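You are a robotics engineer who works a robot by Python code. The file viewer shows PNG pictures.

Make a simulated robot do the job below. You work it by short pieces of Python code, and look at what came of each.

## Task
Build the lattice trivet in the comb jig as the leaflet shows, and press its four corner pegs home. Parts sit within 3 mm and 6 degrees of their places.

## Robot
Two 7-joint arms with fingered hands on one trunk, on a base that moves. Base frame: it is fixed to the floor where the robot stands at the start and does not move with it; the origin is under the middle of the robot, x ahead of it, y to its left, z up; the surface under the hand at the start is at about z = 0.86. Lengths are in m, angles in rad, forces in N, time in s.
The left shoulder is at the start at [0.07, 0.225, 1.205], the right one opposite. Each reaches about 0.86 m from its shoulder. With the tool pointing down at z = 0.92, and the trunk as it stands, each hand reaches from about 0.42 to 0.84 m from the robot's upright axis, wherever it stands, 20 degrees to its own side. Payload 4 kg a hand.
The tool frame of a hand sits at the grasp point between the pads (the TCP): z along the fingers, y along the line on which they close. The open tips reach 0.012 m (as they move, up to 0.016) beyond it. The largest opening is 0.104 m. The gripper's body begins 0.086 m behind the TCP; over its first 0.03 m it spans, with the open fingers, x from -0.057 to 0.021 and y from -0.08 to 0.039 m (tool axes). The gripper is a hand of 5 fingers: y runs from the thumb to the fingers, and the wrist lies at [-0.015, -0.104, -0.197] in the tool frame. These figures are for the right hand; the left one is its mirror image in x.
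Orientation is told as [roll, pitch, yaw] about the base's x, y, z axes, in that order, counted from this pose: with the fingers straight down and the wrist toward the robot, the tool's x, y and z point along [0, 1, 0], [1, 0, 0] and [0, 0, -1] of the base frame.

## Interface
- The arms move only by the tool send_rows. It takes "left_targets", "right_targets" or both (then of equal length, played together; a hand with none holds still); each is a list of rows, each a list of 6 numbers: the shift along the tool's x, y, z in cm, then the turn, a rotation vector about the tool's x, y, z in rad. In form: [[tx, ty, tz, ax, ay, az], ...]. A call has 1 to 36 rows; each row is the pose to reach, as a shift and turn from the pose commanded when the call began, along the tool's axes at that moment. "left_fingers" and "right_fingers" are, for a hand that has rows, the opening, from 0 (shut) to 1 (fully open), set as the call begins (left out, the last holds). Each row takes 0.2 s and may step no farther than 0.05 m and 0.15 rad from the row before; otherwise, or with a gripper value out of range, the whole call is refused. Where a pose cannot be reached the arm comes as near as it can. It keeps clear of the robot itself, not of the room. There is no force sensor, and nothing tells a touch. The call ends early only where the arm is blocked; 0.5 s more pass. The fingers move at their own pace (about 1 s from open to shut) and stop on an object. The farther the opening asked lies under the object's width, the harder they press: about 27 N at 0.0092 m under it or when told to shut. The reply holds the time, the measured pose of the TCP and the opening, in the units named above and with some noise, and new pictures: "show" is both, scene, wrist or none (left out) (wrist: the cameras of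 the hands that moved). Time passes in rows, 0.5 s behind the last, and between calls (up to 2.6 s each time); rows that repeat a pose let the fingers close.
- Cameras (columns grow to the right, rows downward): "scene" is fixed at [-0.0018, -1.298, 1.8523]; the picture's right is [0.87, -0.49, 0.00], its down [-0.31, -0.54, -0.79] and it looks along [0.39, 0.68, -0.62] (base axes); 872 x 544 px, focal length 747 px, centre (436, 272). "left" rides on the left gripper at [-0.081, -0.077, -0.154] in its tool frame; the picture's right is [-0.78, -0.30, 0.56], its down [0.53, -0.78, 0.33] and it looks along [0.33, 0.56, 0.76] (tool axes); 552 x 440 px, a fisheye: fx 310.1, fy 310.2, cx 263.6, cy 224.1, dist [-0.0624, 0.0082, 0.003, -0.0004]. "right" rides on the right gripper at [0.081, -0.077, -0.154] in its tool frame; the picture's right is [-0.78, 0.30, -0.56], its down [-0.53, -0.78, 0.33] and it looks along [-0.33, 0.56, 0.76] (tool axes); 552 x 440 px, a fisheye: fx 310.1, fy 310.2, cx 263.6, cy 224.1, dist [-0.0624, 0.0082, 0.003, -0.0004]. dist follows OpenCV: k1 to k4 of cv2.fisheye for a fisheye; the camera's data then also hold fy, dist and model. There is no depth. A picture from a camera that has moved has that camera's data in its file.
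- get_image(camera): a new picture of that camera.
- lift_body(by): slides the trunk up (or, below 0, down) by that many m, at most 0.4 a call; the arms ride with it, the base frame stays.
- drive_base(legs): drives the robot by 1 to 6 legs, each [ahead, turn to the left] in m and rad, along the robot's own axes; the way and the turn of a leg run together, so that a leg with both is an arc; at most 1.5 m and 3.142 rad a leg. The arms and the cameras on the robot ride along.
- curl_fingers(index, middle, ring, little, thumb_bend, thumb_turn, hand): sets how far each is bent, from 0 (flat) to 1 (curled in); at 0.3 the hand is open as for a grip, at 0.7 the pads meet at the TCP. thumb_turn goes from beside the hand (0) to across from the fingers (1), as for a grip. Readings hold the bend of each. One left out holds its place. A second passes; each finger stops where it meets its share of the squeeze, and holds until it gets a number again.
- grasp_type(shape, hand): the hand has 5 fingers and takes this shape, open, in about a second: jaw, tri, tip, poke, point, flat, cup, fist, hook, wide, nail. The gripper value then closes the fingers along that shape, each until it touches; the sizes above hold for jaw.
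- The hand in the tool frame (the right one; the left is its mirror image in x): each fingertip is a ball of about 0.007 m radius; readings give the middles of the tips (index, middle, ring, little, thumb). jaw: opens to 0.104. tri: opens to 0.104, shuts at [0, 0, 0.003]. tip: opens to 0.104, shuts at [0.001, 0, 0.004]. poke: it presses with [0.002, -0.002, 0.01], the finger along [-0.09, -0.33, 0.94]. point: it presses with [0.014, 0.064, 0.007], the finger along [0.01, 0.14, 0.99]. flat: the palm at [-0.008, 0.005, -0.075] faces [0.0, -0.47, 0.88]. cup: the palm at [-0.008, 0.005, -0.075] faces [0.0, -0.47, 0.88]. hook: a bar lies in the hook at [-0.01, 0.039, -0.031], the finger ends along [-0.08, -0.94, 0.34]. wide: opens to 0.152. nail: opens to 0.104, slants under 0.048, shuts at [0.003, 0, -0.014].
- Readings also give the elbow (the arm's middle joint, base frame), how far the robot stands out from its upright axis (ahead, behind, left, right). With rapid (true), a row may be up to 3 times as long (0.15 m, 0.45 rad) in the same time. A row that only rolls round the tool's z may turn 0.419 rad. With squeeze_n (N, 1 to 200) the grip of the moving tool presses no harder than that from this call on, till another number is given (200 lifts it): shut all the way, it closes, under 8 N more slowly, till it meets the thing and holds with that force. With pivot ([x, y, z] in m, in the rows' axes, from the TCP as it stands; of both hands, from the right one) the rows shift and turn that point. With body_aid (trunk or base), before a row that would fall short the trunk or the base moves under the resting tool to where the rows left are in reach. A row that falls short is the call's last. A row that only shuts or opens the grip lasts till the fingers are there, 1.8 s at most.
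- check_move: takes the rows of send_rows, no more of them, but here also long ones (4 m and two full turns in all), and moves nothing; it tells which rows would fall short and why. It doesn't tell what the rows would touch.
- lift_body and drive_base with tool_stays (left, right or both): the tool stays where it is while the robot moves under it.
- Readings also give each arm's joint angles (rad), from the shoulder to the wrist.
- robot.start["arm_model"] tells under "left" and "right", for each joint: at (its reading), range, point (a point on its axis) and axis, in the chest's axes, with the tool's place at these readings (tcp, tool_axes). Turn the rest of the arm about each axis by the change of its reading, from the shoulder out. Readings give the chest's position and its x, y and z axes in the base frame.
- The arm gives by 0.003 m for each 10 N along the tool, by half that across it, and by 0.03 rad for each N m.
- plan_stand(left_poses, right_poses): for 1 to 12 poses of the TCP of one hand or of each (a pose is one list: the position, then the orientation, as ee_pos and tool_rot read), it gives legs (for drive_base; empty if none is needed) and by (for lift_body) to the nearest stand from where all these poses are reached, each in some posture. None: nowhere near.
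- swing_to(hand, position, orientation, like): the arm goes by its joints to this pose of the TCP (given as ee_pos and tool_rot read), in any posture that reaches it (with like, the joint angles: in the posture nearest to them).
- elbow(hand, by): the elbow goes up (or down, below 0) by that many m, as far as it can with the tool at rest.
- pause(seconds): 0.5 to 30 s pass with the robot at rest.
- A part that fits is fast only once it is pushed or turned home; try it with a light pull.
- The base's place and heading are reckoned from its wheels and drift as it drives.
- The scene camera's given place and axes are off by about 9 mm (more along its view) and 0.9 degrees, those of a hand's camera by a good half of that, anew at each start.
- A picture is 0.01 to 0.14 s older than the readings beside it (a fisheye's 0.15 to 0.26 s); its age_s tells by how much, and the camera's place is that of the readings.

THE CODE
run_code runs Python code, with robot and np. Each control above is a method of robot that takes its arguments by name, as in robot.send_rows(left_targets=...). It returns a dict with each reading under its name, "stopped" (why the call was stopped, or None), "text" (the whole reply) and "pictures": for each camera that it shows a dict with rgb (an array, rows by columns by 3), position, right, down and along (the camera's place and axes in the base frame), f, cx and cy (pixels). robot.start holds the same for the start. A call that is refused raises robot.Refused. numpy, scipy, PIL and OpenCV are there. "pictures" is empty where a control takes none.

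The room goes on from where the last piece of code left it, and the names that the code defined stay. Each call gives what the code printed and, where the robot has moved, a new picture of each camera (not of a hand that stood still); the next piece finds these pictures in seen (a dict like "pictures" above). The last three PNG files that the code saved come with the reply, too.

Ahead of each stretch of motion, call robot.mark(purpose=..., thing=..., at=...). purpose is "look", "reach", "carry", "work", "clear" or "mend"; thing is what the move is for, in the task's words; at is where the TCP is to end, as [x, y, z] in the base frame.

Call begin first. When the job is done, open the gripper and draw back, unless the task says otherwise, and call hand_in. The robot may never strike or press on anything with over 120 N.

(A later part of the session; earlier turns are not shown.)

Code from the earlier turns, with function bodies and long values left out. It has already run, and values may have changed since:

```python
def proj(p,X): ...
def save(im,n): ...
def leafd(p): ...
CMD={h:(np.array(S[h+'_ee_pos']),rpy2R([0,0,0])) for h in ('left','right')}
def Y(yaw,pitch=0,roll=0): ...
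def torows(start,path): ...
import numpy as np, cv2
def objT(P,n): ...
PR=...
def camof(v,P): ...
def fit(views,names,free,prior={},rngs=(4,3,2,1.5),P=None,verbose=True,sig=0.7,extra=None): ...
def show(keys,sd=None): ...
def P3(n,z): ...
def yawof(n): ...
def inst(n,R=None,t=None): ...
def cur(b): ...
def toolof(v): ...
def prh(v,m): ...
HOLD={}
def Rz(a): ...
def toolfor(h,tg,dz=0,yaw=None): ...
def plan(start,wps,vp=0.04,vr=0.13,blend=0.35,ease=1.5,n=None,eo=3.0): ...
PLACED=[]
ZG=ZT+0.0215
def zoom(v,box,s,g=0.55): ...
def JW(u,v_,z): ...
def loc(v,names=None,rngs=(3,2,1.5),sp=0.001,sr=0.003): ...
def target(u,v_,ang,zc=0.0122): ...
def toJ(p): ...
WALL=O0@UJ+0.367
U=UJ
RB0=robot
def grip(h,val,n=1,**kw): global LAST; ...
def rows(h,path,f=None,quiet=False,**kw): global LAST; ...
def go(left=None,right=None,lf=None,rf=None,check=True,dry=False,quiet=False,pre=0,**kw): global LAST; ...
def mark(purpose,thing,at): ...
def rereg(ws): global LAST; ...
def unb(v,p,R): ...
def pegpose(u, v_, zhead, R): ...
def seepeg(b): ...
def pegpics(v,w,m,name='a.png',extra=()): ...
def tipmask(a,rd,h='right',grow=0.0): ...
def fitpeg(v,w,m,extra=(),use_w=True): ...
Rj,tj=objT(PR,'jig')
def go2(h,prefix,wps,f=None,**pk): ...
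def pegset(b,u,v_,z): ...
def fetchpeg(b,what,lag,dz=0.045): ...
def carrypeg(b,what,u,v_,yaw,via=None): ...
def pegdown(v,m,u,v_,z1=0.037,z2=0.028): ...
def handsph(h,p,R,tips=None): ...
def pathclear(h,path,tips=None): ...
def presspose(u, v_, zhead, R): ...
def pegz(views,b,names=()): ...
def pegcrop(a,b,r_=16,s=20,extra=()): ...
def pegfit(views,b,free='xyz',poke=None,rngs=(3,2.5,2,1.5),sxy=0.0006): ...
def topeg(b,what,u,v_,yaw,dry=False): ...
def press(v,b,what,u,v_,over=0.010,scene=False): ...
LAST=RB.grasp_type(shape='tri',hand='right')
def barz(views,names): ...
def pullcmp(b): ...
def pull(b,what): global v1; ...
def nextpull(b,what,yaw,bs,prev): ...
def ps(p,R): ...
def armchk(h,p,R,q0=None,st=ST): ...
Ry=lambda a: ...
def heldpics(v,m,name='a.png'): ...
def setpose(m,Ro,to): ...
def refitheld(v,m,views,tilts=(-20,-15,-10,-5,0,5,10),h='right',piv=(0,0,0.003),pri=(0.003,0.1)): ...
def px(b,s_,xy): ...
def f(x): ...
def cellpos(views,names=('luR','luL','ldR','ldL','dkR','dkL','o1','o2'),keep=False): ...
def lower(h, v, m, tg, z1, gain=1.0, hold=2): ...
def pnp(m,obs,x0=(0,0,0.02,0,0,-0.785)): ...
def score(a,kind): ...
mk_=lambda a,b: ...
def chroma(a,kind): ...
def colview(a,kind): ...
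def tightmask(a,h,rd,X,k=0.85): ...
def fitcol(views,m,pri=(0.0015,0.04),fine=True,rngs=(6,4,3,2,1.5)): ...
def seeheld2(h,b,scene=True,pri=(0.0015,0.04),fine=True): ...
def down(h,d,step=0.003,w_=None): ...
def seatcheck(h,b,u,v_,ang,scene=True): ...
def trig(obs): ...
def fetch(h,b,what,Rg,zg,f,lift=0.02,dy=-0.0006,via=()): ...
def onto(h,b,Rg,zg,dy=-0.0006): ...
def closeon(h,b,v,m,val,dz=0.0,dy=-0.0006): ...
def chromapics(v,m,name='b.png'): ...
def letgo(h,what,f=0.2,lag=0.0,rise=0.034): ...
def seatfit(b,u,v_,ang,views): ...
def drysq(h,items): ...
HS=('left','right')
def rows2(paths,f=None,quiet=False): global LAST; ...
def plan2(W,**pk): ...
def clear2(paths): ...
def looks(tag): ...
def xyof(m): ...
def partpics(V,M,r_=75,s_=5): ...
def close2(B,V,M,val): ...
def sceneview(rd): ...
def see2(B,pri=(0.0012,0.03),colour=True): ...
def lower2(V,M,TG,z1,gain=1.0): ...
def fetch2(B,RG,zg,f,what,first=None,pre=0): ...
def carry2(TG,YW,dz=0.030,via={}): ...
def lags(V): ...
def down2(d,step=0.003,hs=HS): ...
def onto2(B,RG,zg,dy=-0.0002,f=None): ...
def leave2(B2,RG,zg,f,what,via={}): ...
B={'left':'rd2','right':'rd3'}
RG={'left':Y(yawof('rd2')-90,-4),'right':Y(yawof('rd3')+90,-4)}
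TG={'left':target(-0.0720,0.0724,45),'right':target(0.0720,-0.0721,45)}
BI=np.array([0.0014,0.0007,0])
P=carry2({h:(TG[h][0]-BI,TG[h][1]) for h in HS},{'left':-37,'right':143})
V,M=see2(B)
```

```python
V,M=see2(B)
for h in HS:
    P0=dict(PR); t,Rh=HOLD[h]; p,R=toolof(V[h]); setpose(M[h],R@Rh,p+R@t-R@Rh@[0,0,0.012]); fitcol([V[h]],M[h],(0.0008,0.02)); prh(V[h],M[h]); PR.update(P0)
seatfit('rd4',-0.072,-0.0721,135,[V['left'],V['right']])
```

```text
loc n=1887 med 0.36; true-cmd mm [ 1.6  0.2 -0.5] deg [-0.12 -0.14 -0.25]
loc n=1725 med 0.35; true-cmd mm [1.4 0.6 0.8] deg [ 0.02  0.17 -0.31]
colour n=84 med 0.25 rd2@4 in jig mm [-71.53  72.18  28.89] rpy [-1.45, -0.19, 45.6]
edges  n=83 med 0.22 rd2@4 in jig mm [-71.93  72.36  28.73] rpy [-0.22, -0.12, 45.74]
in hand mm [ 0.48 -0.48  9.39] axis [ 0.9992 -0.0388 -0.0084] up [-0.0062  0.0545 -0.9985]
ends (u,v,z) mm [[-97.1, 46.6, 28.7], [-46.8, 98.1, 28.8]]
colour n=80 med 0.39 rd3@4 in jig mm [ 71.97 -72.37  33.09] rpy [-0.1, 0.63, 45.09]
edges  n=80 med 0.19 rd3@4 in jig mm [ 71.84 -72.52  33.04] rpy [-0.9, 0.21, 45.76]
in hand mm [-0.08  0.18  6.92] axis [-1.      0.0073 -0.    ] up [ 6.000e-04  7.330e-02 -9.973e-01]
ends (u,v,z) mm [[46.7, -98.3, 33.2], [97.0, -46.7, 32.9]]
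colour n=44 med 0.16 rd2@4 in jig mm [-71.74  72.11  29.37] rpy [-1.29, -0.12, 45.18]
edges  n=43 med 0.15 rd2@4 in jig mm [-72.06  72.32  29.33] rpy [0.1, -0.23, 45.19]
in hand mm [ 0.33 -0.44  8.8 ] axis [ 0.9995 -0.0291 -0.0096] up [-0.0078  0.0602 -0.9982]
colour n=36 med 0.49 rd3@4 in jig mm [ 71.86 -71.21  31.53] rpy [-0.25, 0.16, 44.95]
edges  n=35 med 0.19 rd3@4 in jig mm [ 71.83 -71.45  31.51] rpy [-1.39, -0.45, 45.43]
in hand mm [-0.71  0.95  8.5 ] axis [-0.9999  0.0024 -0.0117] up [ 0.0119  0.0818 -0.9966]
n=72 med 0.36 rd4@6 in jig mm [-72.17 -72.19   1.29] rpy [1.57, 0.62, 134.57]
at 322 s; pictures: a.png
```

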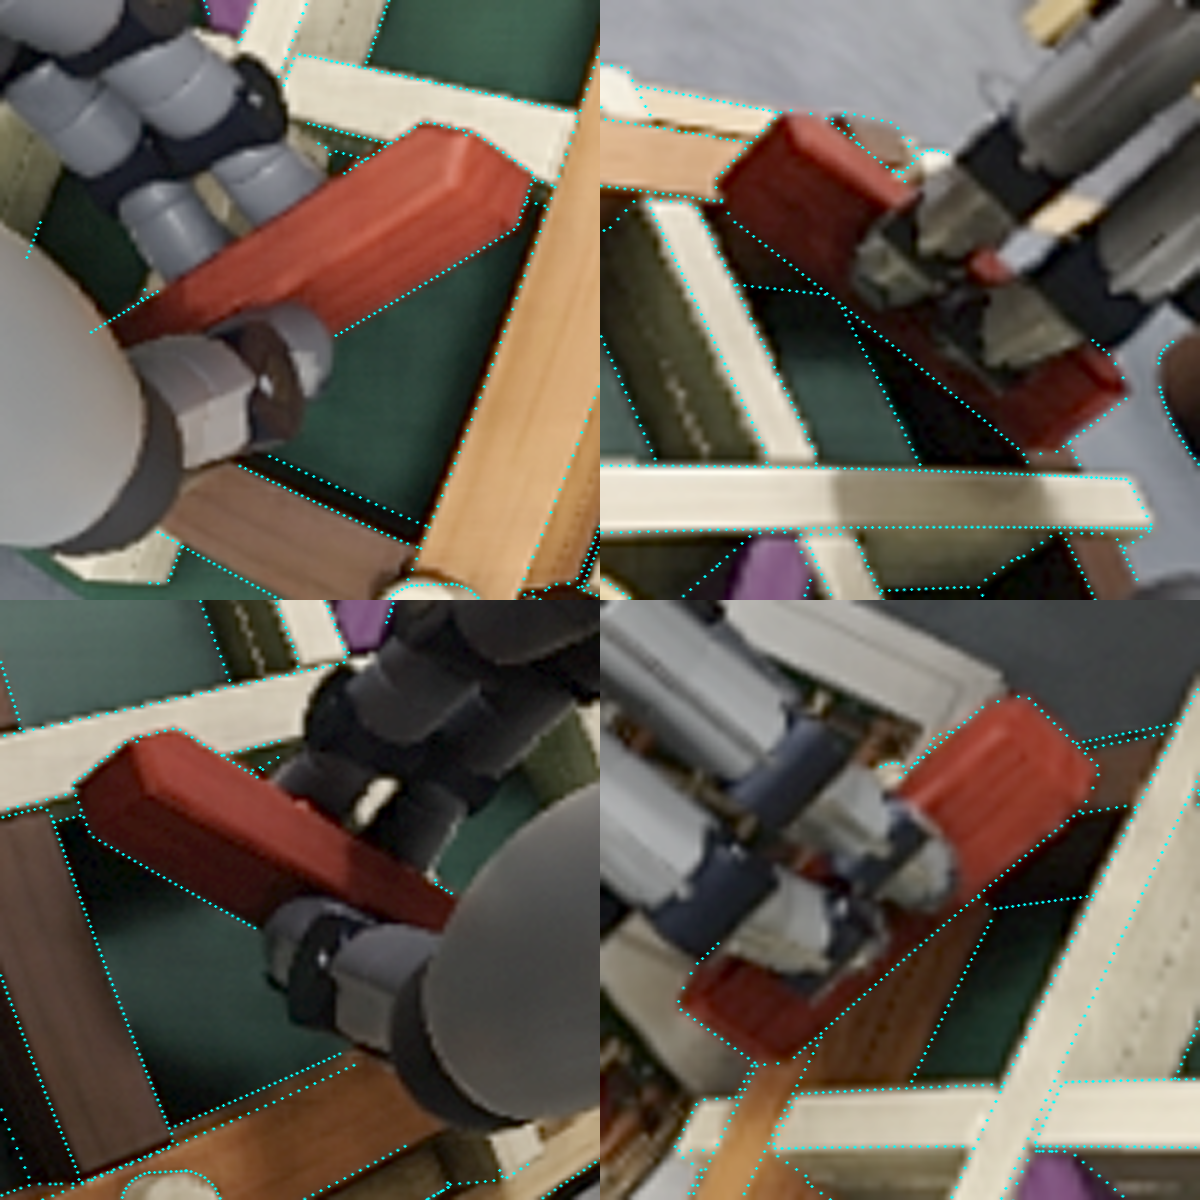

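```python
TG={'left':target(-0.0719,0.0722,45),'right':target(0.0721,-0.0723,45)}
m=M['right']; Ro,to=objT(PR,m); setpose(m,Ro,to+Rj@[0,0.0005,-0.0007])
lower2(V,M,TG,0.0263,gain=0.8); V,M=see2(B,pri=(0.0007,0.02))
```

```text
left move mm [ 0.1 -0.2 -1.8] deg [ 0.03  0.2  -0.59]
right move mm [ 0.5 -0.5 -5.5] deg [ 0.56  0.48 -0.61]
left t=322.8 pos [ 0.338  -0.0959  0.9194] rpy [  0.1  -3.3 -38.9] err mm [-0.7  0.8 -0.2] deg [ 0.12 -0.54 -0.03] w 0.0092 q [ 0.73  1.28 -1.77  2.18  0.48 -0.27  0.23] chest z 1.3857
right t=322.8 pos [ 0.5019 -0.2206  0.9178] rpy [-1.00e-01 -3.80e+00  1.43e+02] err mm [-0.4  0.3  1.3] deg [ 0.02 -0.13 -0.02] w 0.0098 q [ 0.83  0.48 -1.46  1.63  1.54 -0.95 -1.11] chest z 1.3857
  tips [[-0.0089, 0.0111, 0.004], [0.009, 0.0102, 0.0042]] [-0.0004, -0.0106, 0.0024]
  tips [[0.009, 0.0106, 0.0031], [-0.0083, 0.0117, 0.0033]] [0.0001, -0.0096, 0.0027]
loc n=1885 med 0.38; true-cmd mm [ 1.5  0.6 -1.9] deg [-0.14 -0.38 -0.17]
loc n=1733 med 0.36; true-cmd mm [1.6 0.2 0.8] deg [ 0.21 -0.21 -0.2 ]
colour n=85 med 0.38 rd2@5 in jig mm [-71.79  72.66  25.99] rpy [-1.21, 0.07, 45.07]
edges  n=84 med 0.19 rd2@5 in jig mm [-72.09  72.85  26.05] rpy [-0.32, -0.28, 45.24]
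in hand mm [ 0.43 -0.82  8.79] axis [ 0.9992 -0.0389 -0.0105] up [-0.0084  0.0533 -0.9985]
ends (u,v,z) mm [[-97.4, 47.3, 25.9], [-46.7, 98.4, 26.2]]
colour n=80 med 0.40 rd3@5 in jig mm [ 72.43 -73.13  26.83] rpy [-0.65, 0.34, 44.84]
edges  n=80 med 0.20 rd3@5 in jig mm [ 72.21 -73.    26.97] rpy [-0.84, -0.0, 45.27]
in hand mm [-0.15  0.52  7.61] axis [-1.      0.0072  0.0058] up [-0.0052  0.0814 -0.9967]
ends (u,v,z) mm [[46.9, -98.6, 27.0], [97.5, -47.4, 27.0]]
at 323 s; pictures: scene, right, a.png
```

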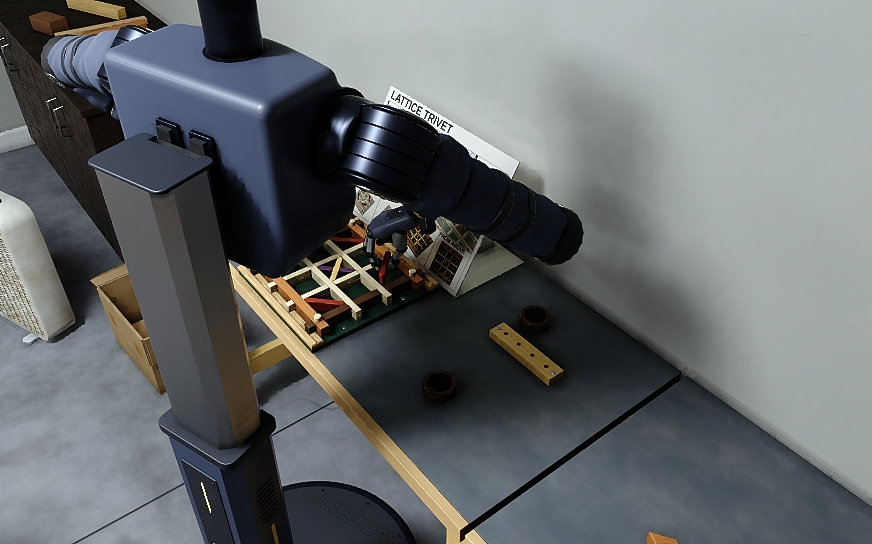

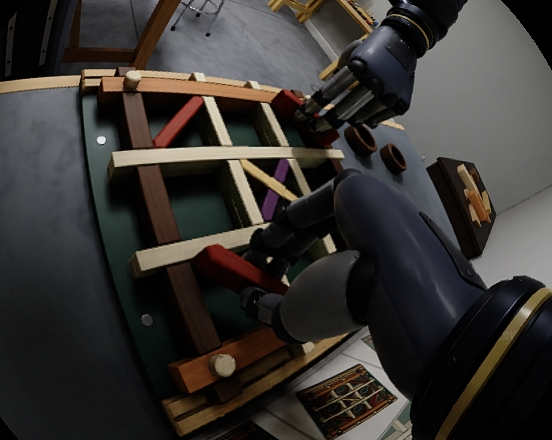

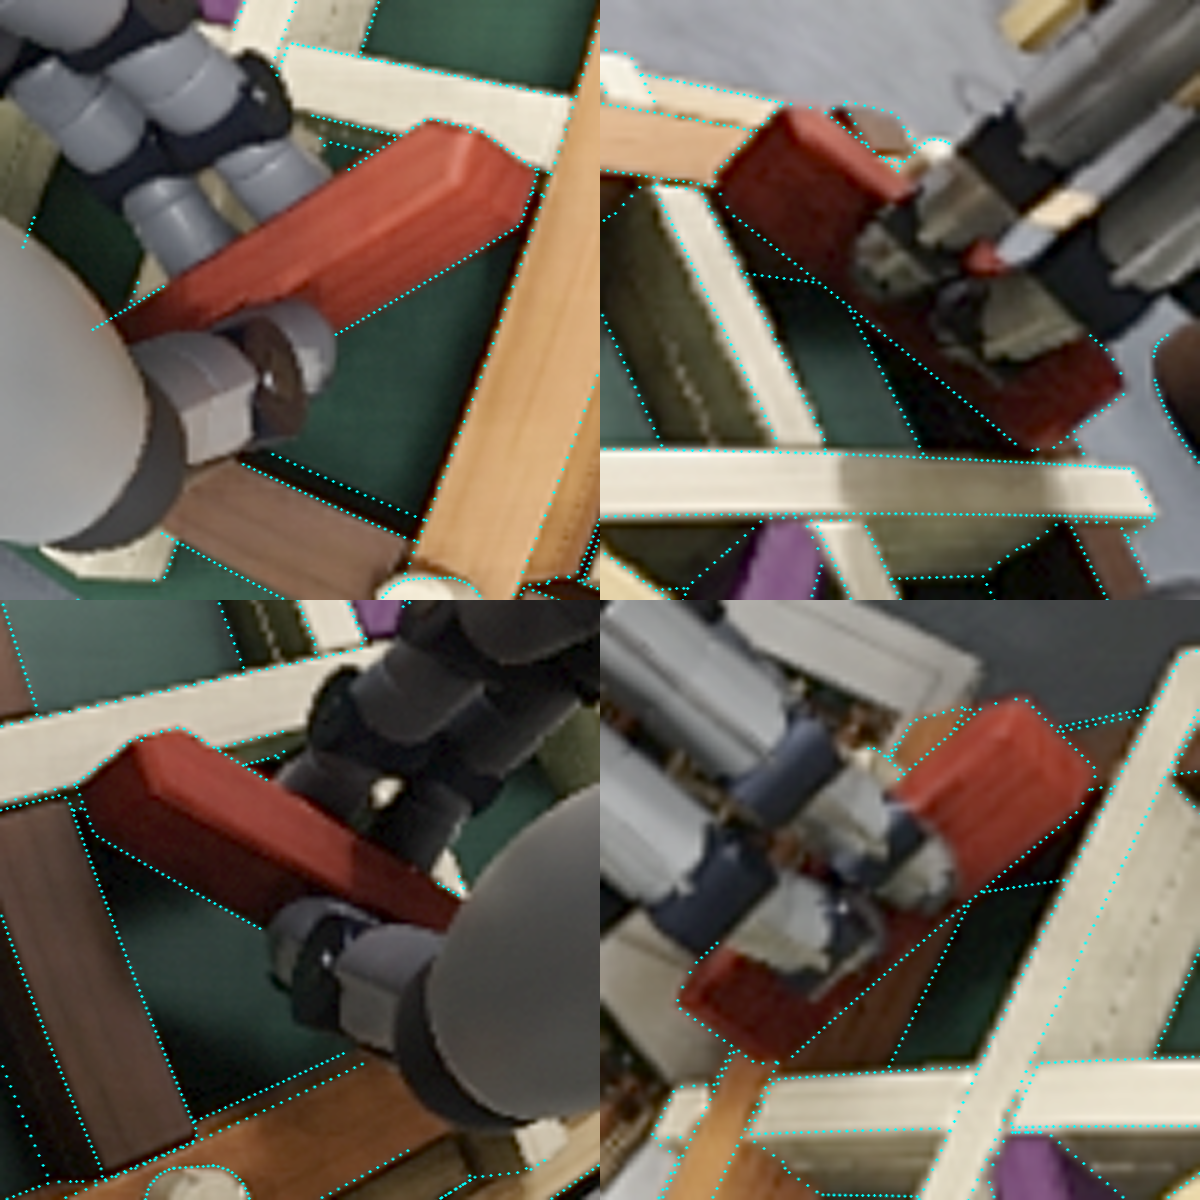

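```python
lower2(V,M,TG,0.018,gain=0.7); L=lags(V)
if max(L.values())<0.0022: down2(0.0125); L=lags(V)
V,M=see2(B,pri=(0.0007,0.02))
```

```text
left move mm [ 0.4 -0.6 -8.5] deg [-0.02  0.29 -0.16]
right move mm [ 0.   0.5 -8.8] deg [ 0.35  0.47 -0.19]
left t=324.6 pos [ 0.3396 -0.0974  0.912 ] rpy [ -0.6  -2.8 -38.9] err mm [ 0.5 -0.1  0.8] deg [-0.03  0.04  0.15] w 0.0092 q [ 0.72  1.26 -1.78  2.15  0.5  -0.27  0.22] chest z 1.3857
right t=324.6 pos [ 0.5015 -0.2215  0.9083] rpy [ 1.000e-01 -4.600e+00  1.426e+02] err mm [-0.9 -1.1  0.6] deg [ 0.02  0.14 -0.23] w 0.0098 q [ 0.81  0.48 -1.46  1.59  1.55 -0.94 -1.15] chest z 1.3857
  tips [[-0.0089, 0.0111, 0.004], [0.009, 0.0102, 0.0042]] [-0.0004, -0.0106, 0.0024]
  tips [[0.009, 0.0106, 0.0031], [-0.0083, 0.0117, 0.0033]] [0.0001, -0.0096, 0.0027]
lags mm {'left': np.float64(1.9), 'right': np.float64(-0.5)}
left t=325.9 pos [ 0.3392 -0.0972  0.8987] rpy [ -0.6  -2.8 -38.9] err mm [0.1 0.1 0. ] deg [-0.03  0.04  0.15] w 0.0085 q [ 0.68  1.24 -1.76  2.12  0.46 -0.26  0.24] chest z 1.3857
right t=325.9 pos [ 0.5022 -0.219   0.8955] rpy [ 1.000e-01 -4.600e+00  1.426e+02] err mm [-0.2  1.4  0.3] deg [ 0.02  0.14 -0.23] w 0.0097 q [ 0.79  0.46 -1.46  1.56  1.56 -0.93 -1.18] chest z 1.3857
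  tips [[-0.0081, 0.0108, 0.004], [0.009, 0.0102, 0.0042]] [0.0014, -0.0107, 0.0024]
  tips [[0.0081, 0.011, 0.0028], [-0.0083, 0.0117, 0.0033]] [0.0001, -0.0096, 0.0027]
lags mm {'left': np.float64(1.1), 'right': np.float64(-0.8)}
loc n=1886 med 0.39; true-cmd mm [ 1.4  0.6 -0.2] deg [-0.27  0.03 -0.  ]
loc n=1803 med 0.39; true-cmd mm [1.7 0.9 1.4] deg [ 0.25  0.11 -0.4 ]
colour n=49 med 0.23 rd2@6 in jig mm [-71.12  72.02   5.88] rpy [-1.27, 0.07, 44.97]
edges  n=48 med 0.25 rd2@6 in jig mm [-71.29  72.04   5.77] rpy [0.38, -0.3, 44.81]
in hand mm [ 0.82 -0.24  9.81] axis [ 0.9993 -0.031  -0.0199] up [-0.018   0.0578 -0.9982]
ends (u,v,z) mm [[-96.8, 46.7, 5.6], [-45.8, 97.4, 6.0]]
colour n=43 med 0.42 rd3@6 in jig mm [ 72.38 -71.6    6.29] rpy [-0.04, 0.64, 44.87]
edges  n=43 med 0.30 rd3@6 in jig mm [ 72.33 -71.61   6.67] rpy [-0.28, 0.13, 45.02]
in hand mm [-0.21  0.63  7.17] axis [-0.9999  0.0096  0.0056] up [-0.0048  0.0868 -0.9962]
ends (u,v,z) mm [[46.9, -97.1, 6.8], [97.8, -46.1, 6.6]]
at 326 s; pictures: scene, right, left, a.png
```

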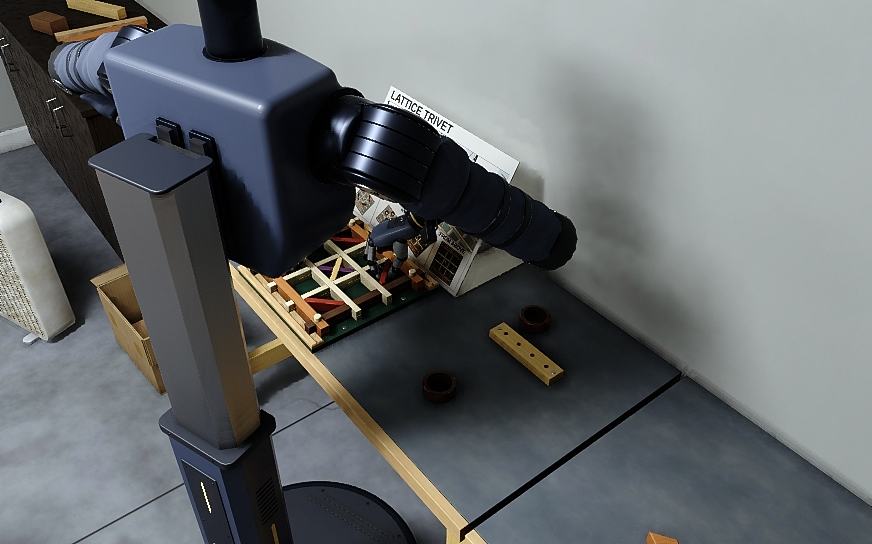

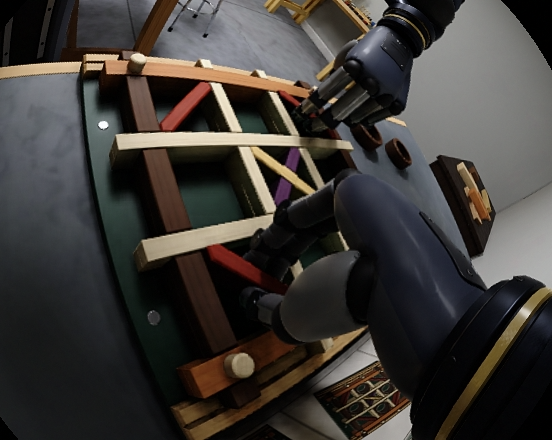

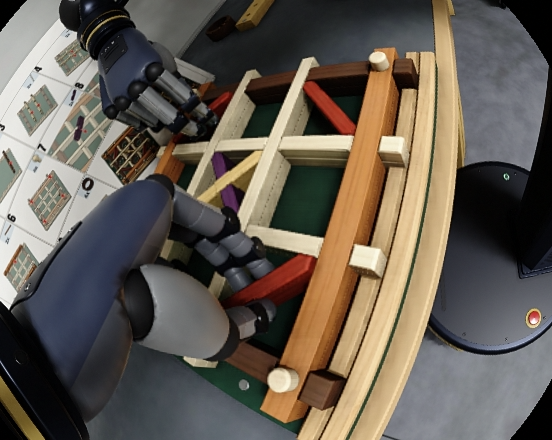

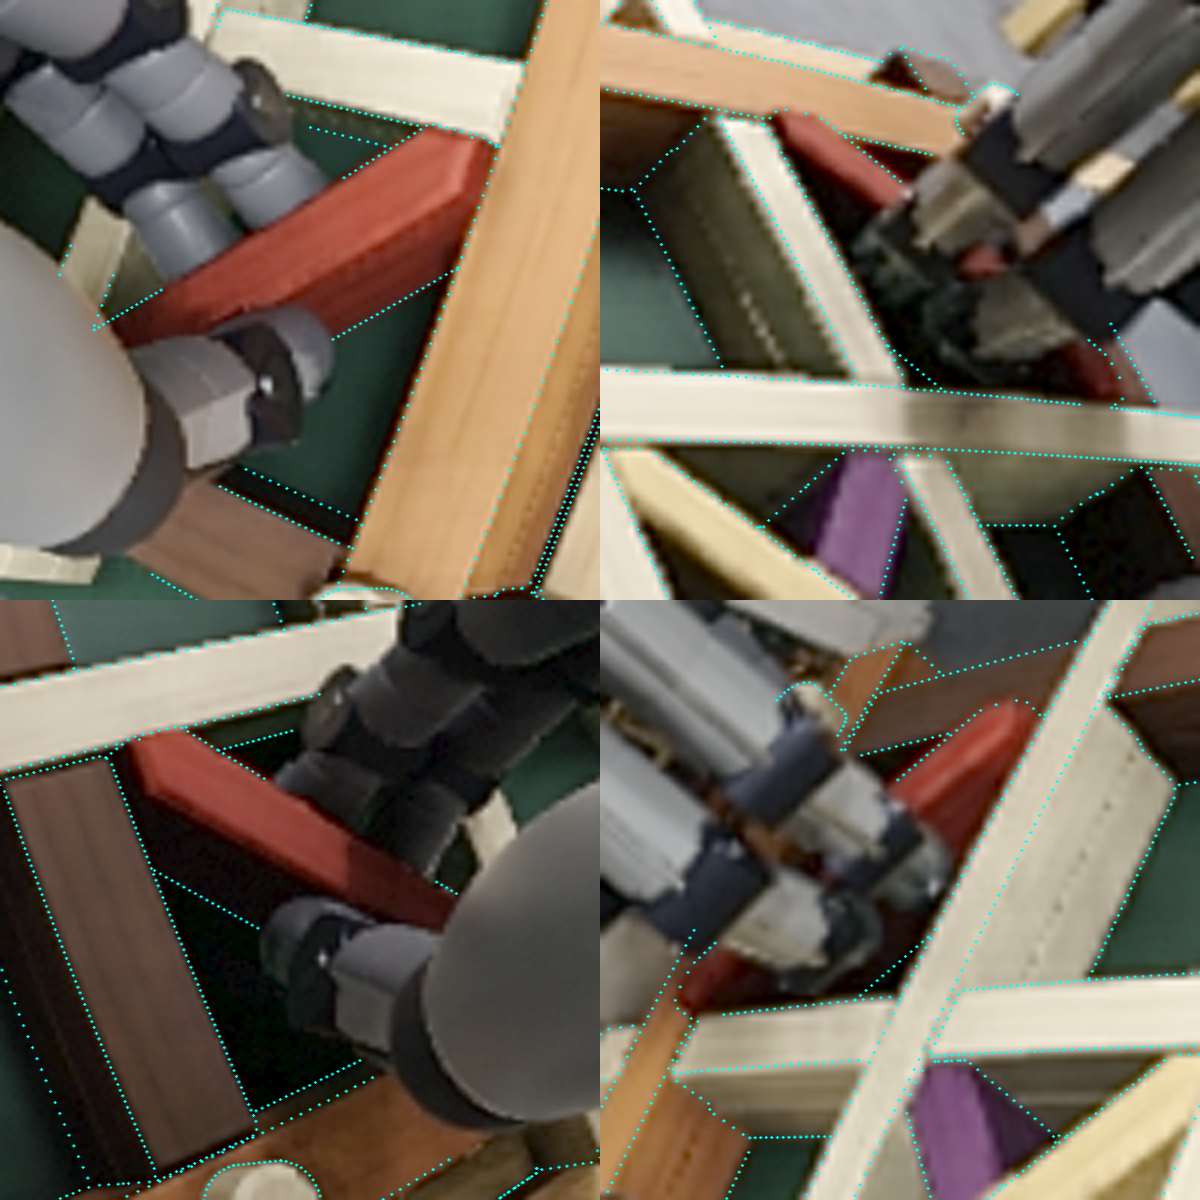

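```python
for b,u,v_,a in(('rd2',-0.0719,0.0722,45),('rd3',0.0721,-0.0722,45)): c_,R_=target(u,v_,a,0.0005); inst(cur(b),R_,c_)
def tipsat(h,o):
    s_=1 if h=='right' else -1; y=o*0.052+0.007; t=np.array(LAST[h+'_fingertips']); t[0]=[s_*0.008,y,0.004]; t[1]=[-s_*0.009,y,0.004]; t[4]=[0,-y,0.003]; return t
def clear2(paths,o=None):
    out=[]
    for (pl,Rl),(pr,Rr) in zip(paths['left'],paths['right']):
        cl,rl=handsph('left',pl,Rl,None if o is None else tipsat('left',o)); cr,rr=handsph('right',pr,Rr,None if o is None else tipsat('right',o))
        out.append([(leafd(cl)-rl).min(),(leafd(cr)-rr).min(),(WALL-cl@U-rl).min(),(WALL-cr@U-rr).min(),(np.linalg.norm(cl[:,None]-cr[None],axis=2)-rl[:,None]-rr[None]).min()])
    print('clearance mm leaflet L %.0f R %.0f wall L %.0f R %.0f hands %.0f'%tuple(np.array(out).min(0)*1e3),len(out),'rows')
for cl,cr in(((0,.072),(0,-.072)),((-.072,0),(.072,0))):
    for yl,yr in((-37,143),(-37,120),(-50,130),(-127,53),(-82,98)):
        print(cl,yl,yr,end=' '); clear2({'left':[(JW(*cl,0.908),Y(yl))],'right':[(JW(*cr,0.908),Y(yr))]},0.68)
for h,b,py,cell,cy in(('right','rg3',125,(0,-.072),143),('left','rg2',-40,(0,.072),-37),('right','rg4',90,(.072,0),143),('left','rg1',-45,(-.072,0),-37)):
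    print('---',h,b); A=(P3(b,ZG),Y(py)); B_=(JW(*cell,0.905),Y(cy)); armchk(h,*A); armchk(h,*B_); drysq(h,[A,B_])
```

```text
(0, 0.072) -37 143 clearance mm leaflet L 118 R 123 wall L 304 R 236 hands 39 1 rows
(0, 0.072) -37 120 clearance mm leaflet L 118 R 139 wall L 304 R 267 hands 43 1 rows
(0, 0.072) -50 130 clearance mm leaflet L 125 R 131 wall L 303 R 252 hands 39 1 rows
(0, 0.072) -127 53 clearance mm leaflet L 123 R 118 wall L 236 R 304 hands 39 1 rows
(0, 0.072) -82 98 clearance mm leaflet L 133 R 133 wall L 305 R 305 hands 19 1 rows
(-0.072, 0) -37 143 clearance mm leaflet L 185 R 60 wall L 376 R 164 hands 39 1 rows
(-0.072, 0) -37 120 clearance mm leaflet L 185 R 73 wall L 376 R 195 hands 48 1 rows
(-0.072, 0) -50 130 clearance mm leaflet L 192 R 67 wall L 375 R 180 hands 45 1 rows
(-0.072, 0) -127 53 clearance mm leaflet L 189 R 55 wall L 308 R 232 hands -32 1 rows
(-0.072, 0) -82 98 clearance mm leaflet L 197 R 71 wall L 377 R 233 hands 53 1 rows
--- right rg3
e 0.0000 margin 0.42 body 0.226 world 0.049 q [ 0.31  1.32 -1.45  2.09  1.43 -0.45 -1.28] elbow [ 0.008 -0.676  1.291] wrist [ 0.041 -0.452  1.077]
e 0.0000 margin 0.73 body 0.201 world 0.073 q [ 0.71  0.45 -1.48  1.78  1.22 -0.97 -0.85] elbow [ 0.105 -0.441  1.154] wrist [ 0.085 -0.135  1.102]
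8 rows; every row is in reach
right 
--- left rg2
e 0.0000 margin 0.84 body 0.329 world 0.049 q [ 0.69  1.39 -1.64  1.67 -0.7   0.43  1.35] elbow [-0.33   0.357  1.324] wrist [-0.141  0.351  1.077]
e 0.0000 margin 0.48 body 0.214 world 0.073 q [ 0.72  1.09 -1.6   2.03  0.77 -0.45  0.06] elbow [-0.259  0.342  1.257] wrist [-0.063  0.156  1.102]
6 rows; every row is in reach
left 
--- right rg4
e 0.0000 margin 0.93 body 0.304 world 0.049 q [ 0.48  1.1  -1.12  1.58  1.73 -0.58 -1.06] elbow [ 0.047 -0.631  1.242] wrist [ 0.236 -0.447  1.077]
e 0.0000 margin 0.64 body 0.214 world 0.059 q [ 0.81  0.23 -1.41  1.4   1.41 -1.04 -1.06] elbow [ 0.118 -0.365  1.163] wrist [ 0.157 -0.063  1.102]
9 rows; every row is in reach
right 
--- left rg1
e 0.0000 margin 0.87 body 0.324 world 0.049 q [ 0.32  1.2  -0.9   1.22 -0.95  0.95  1.32] elbow [-0.32   0.34   1.262] wrist [-0.099  0.457  1.077]
e 0.0000 margin 0.28 body 0.152 world 0.073 q [ 0.34  1.06 -1.42  2.23  0.29 -0.63  0.33] elbow [-0.303  0.32   1.216] wrist [-0.135  0.084  1.102]
8 rows; every row is in reach
left
at 326 s; pictures: scene
```

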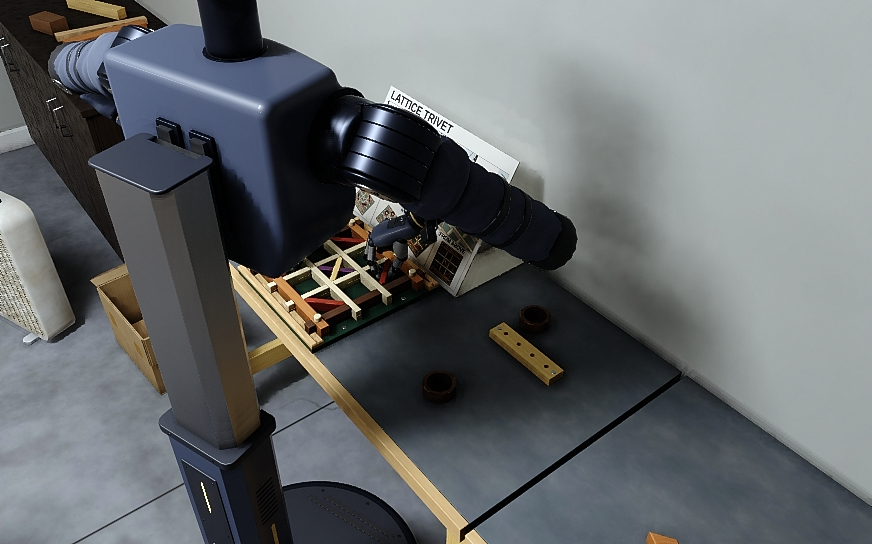

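```python
def letgo2(what,f,ztop=0.94,L=None):
    P={}
    for h in HS:
        c,R=CMD[h]; l=max(0,L[h]) if L else 0; c2=c+[0,0,l]; P[h]=[(c+[0,0,l*0.9],R)]+plan((c2,R),[(c2+[0,0,0.008],R,0.005),(np.r_[c[:2],ztop],R,0.016)],n=7)
    mark('clear',what,P['right'][-1][0]); rows2(P,f=f)
def seats(items):
    V=looks('seats'); [loc(V[h]) for h in HS]; s=sceneview(V['left']['rd'])
    for b,u,v_,a in items:
        try: seatfit(b,u,v_,a,[V['left'],V['right'],s])
        except Exception as e: print(b,'not seen')
    return V,s
letgo2('last two red braces',0.18)
REDS=[('rd1',0.072,0.0722,-45),('rd4',-0.072,-0.0721,135),('rd2',-0.0719,0.0722,45),('rd3',0.0721,-0.0722,45)]
V,s=seats(REDS); partpics(V,{'left':cur('rd2'),'right':cur('rd3')})
```

```text
left t=328.6 pos [ 0.3392 -0.0975  0.9394] rpy [ -0.6  -2.9 -38.8] err mm [ 0.1 -0.2 -0.6] deg [-0.1  -0.05  0.21] w 0.0184 q [ 0.8   1.32 -1.8   2.24  0.58 -0.31  0.17] chest z 1.3857
right t=328.6 pos [ 0.5024 -0.2207  0.9398] rpy [ 1.000e-01 -4.600e+00  1.426e+02] err mm [ 0.  -0.3 -0.2] deg [ 0.02  0.14 -0.23] w 0.0199 q [ 0.84  0.5  -1.44  1.68  1.54 -0.98 -1.07] chest z 1.3857
  tips [[-0.0091, 0.0167, 0.0049], [0.009, 0.0157, 0.0039]] [0.0008, -0.0171, 0.003]
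  tips [[0.0082, 0.0174, 0.0038], [-0.0074, 0.0166, 0.004]] [0.0002, -0.0169, 0.003]
loc n=1958 med 0.32; true-cmd mm [ 1.3  0.5 -2.8] deg [-0.29  0.02  0.  ]
loc n=1748 med 0.38; true-cmd mm [ 1.4 -0.2 -1.1] deg [ 0.27  0.04 -0.4 ]
n=20 med 0.30 rd1@6 in jig mm [71.98 72.16  0.2 ] rpy [0.05, 0.34, -45.03]
n=94 med 0.29 rd4@6 in jig mm [-72.38 -72.37   1.26] rpy [2.17, -0.02, 134.33]
n=81 med 0.17 rd2@7 in jig mm [-71.97  72.01   0.58] rpy [-0.08, -0.65, 45.02]
n=78 med 0.22 rd3@7 in jig mm [ 71.82 -72.09   0.41] rpy [-0.73, 0.39, 44.61]
at 329 s; pictures: scene, right, left, a.png
```

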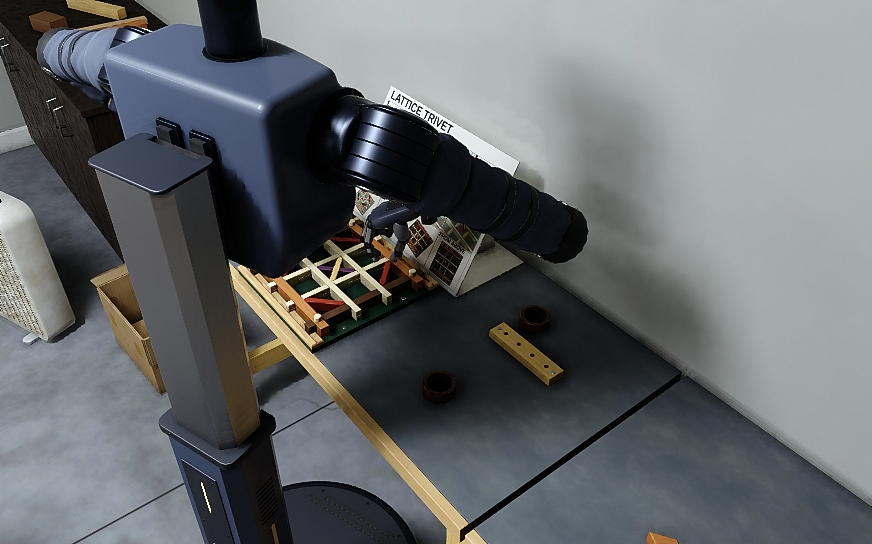

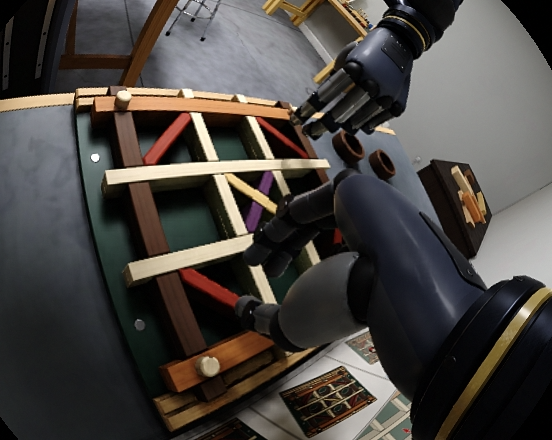

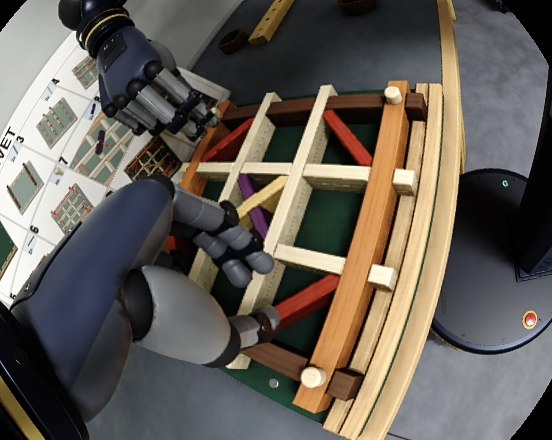

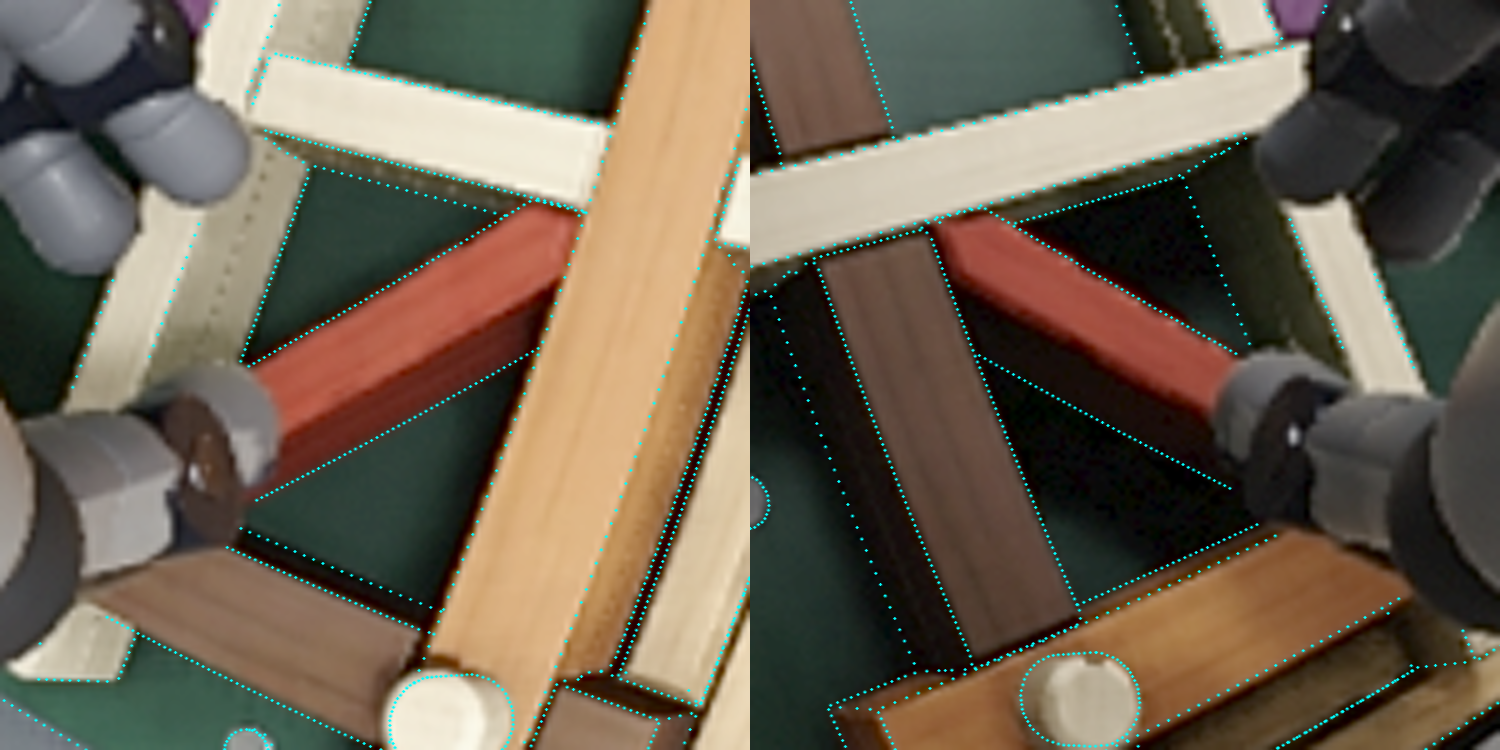

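```python
for b,_,_,_ in REDS:
    if b!='rd4': PLACED.append(cur(b))
def hover2(B,RG,zg,f,what,via={}):
    W={h:via.get(h,[])+[(np.r_[P3(b,0)[:2],0.942],RG[h]),(P3(b,zg+0.026),RG[h],0.016)] for h,b in B.items()}
    P=plan2(W); clear2(P,f); mark('reach',what,P3(B['right'],zg)); rows2(P,f=f)
B={'left':'rg2','right':'rg3'}; RG={'left':Y(-55,-1),'right':Y(125,-1)}
hover2(B,RG,ZG+0.002,0.70,'first two rings')
```

```text
clearance mm leaflet L 200 R 78 wall L 379 R 159 hands 93 13 rows
left t=331.5 pos [0.3031 0.0927 0.908 ] rpy [  0.2  -0.9 -54.8] err mm [-0.7  0.8 -0.1] deg [ 0.2  -0.14  0.25] w 0.0722 q [ 1.08  1.39 -1.97  1.66  2.43 -0.63 -1.92] chest z 1.3859
right t=331.5 pos [ 0.4518 -0.5217  0.9091] rpy [-1.000e-01 -1.200e+00  1.248e+02] err mm [-0.8  1.5  1. ] deg [ 0.23  0.02 -0.19] w 0.0717 q [ 0.44  1.39 -1.56  2.17  1.47 -0.43 -1.27] chest z 1.3859
  tips [[-0.0092, 0.0427, 0.0045], [0.0095, 0.0434, 0.0041]] [0.0001, -0.0442, 0.0027]
  tips [[0.0075, 0.0433, 0.0037], [-0.0103, 0.043, 0.0042]] [0.0001, -0.0445, 0.0032]
at 332 s; pictures: scene, right, left
```

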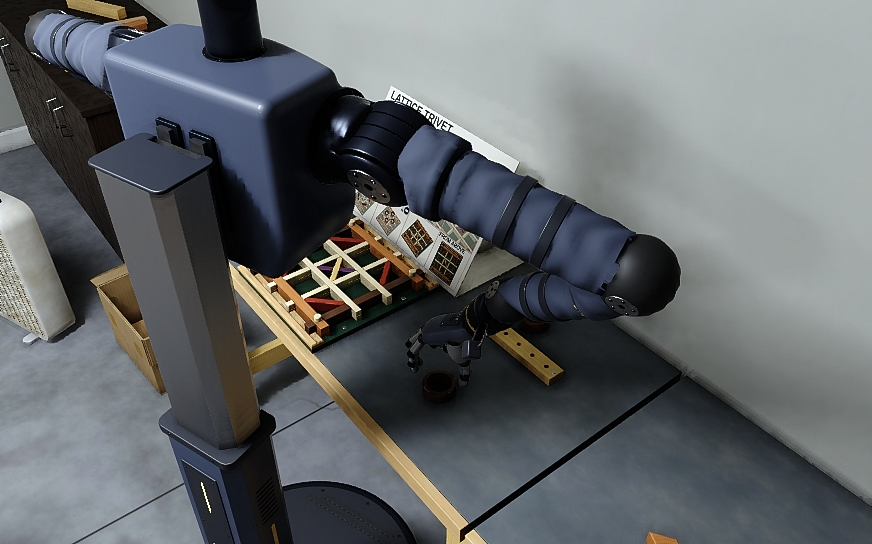

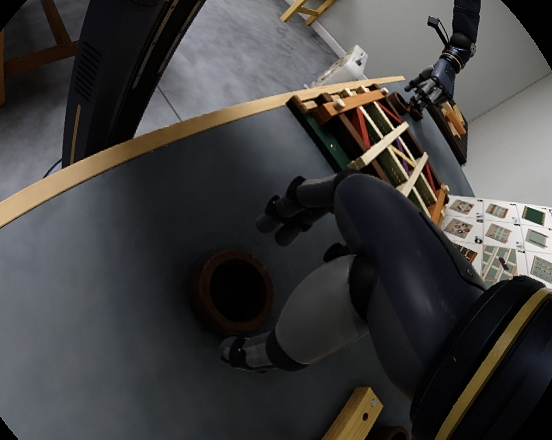

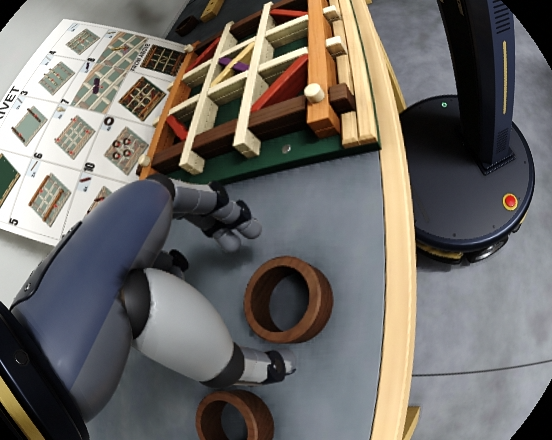

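```python
V,M=onto2(B,RG,ZG+0.0022,dy=-0.0003)
ims=[]
for h in HS:
    u=proj(camof(V[h],PR),objT(PR,M[h])[1]+[0,0,0.012]).round().astype(int); ims.append(zoom(V[h],(u[0]-70,u[1]-70,u[0]+70,u[1]+70),5,0.45 if h=='right' else 0.6))
save(np.concatenate(ims,1),'b.png')
```

```text
loc n=1678 med 0.26; true-cmd mm [ 1.2  0.2 -0.4] deg [ 0.17 -0.07  0.08]
n 190 med|e| 0.14
rg2.x=303.70 rg2.y=91.99
loc n=1002 med 0.23; true-cmd mm [ 0.4  0.6 -0.5] deg [ 0.27 -0.02 -0.44]
n 168 med|e| 0.16
rg3.x=452.62 rg3.y=-523.21
left t=332.9 pos [0.3039 0.0918 0.8815] rpy [ -0.2  -1.  -55.2] err mm [ 1.2  0.2 -1.1] deg [ 0.01  0.1  -0.08] w 0.0722 q [ 1.    1.33 -1.95  1.58  2.51 -0.62 -2.01] chest z 1.3859
right t=332.9 pos [ 0.4502 -0.523   0.8833] rpy [  0.4  -0.9 125.3] err mm [-1.8  0.6  1.1] deg [-0.03  0.26 -0.17] w 0.0717 q [ 0.42  1.33 -1.57  2.09  1.48 -0.42 -1.31] chest z 1.3859
  tips [[-0.0092, 0.0427, 0.0045], [0.0095, 0.0434, 0.0041]] [0.0001, -0.0442, 0.0027]
  tips [[0.0075, 0.0433, 0.0037], [-0.0103, 0.043, 0.0042]] [0.0001, -0.0445, 0.0032]
loc n=1445 med 0.27; true-cmd mm [1.4 0.5 0. ] deg [-0.03  0.08 -0.13]
n 205 med|e| 0.13
in hand mm [-0.31 -0.6  10.79] axis [0.8213 0.5704 0.0074] up [-0.0042  0.0189 -0.9998]
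loc n=820 med 0.25; true-cmd mm [-0.   1.5  0.7] deg [ 0.08  0.22 -0.36]
n 149 med|e| 0.15
in hand mm [ 0.18 -1.26 11.06] axis [-0.8183 -0.5746 -0.0142] up [ 0.0053  0.0171 -0.9998]
at 333 s; pictures: scene, right, left, a.png, b.png
```

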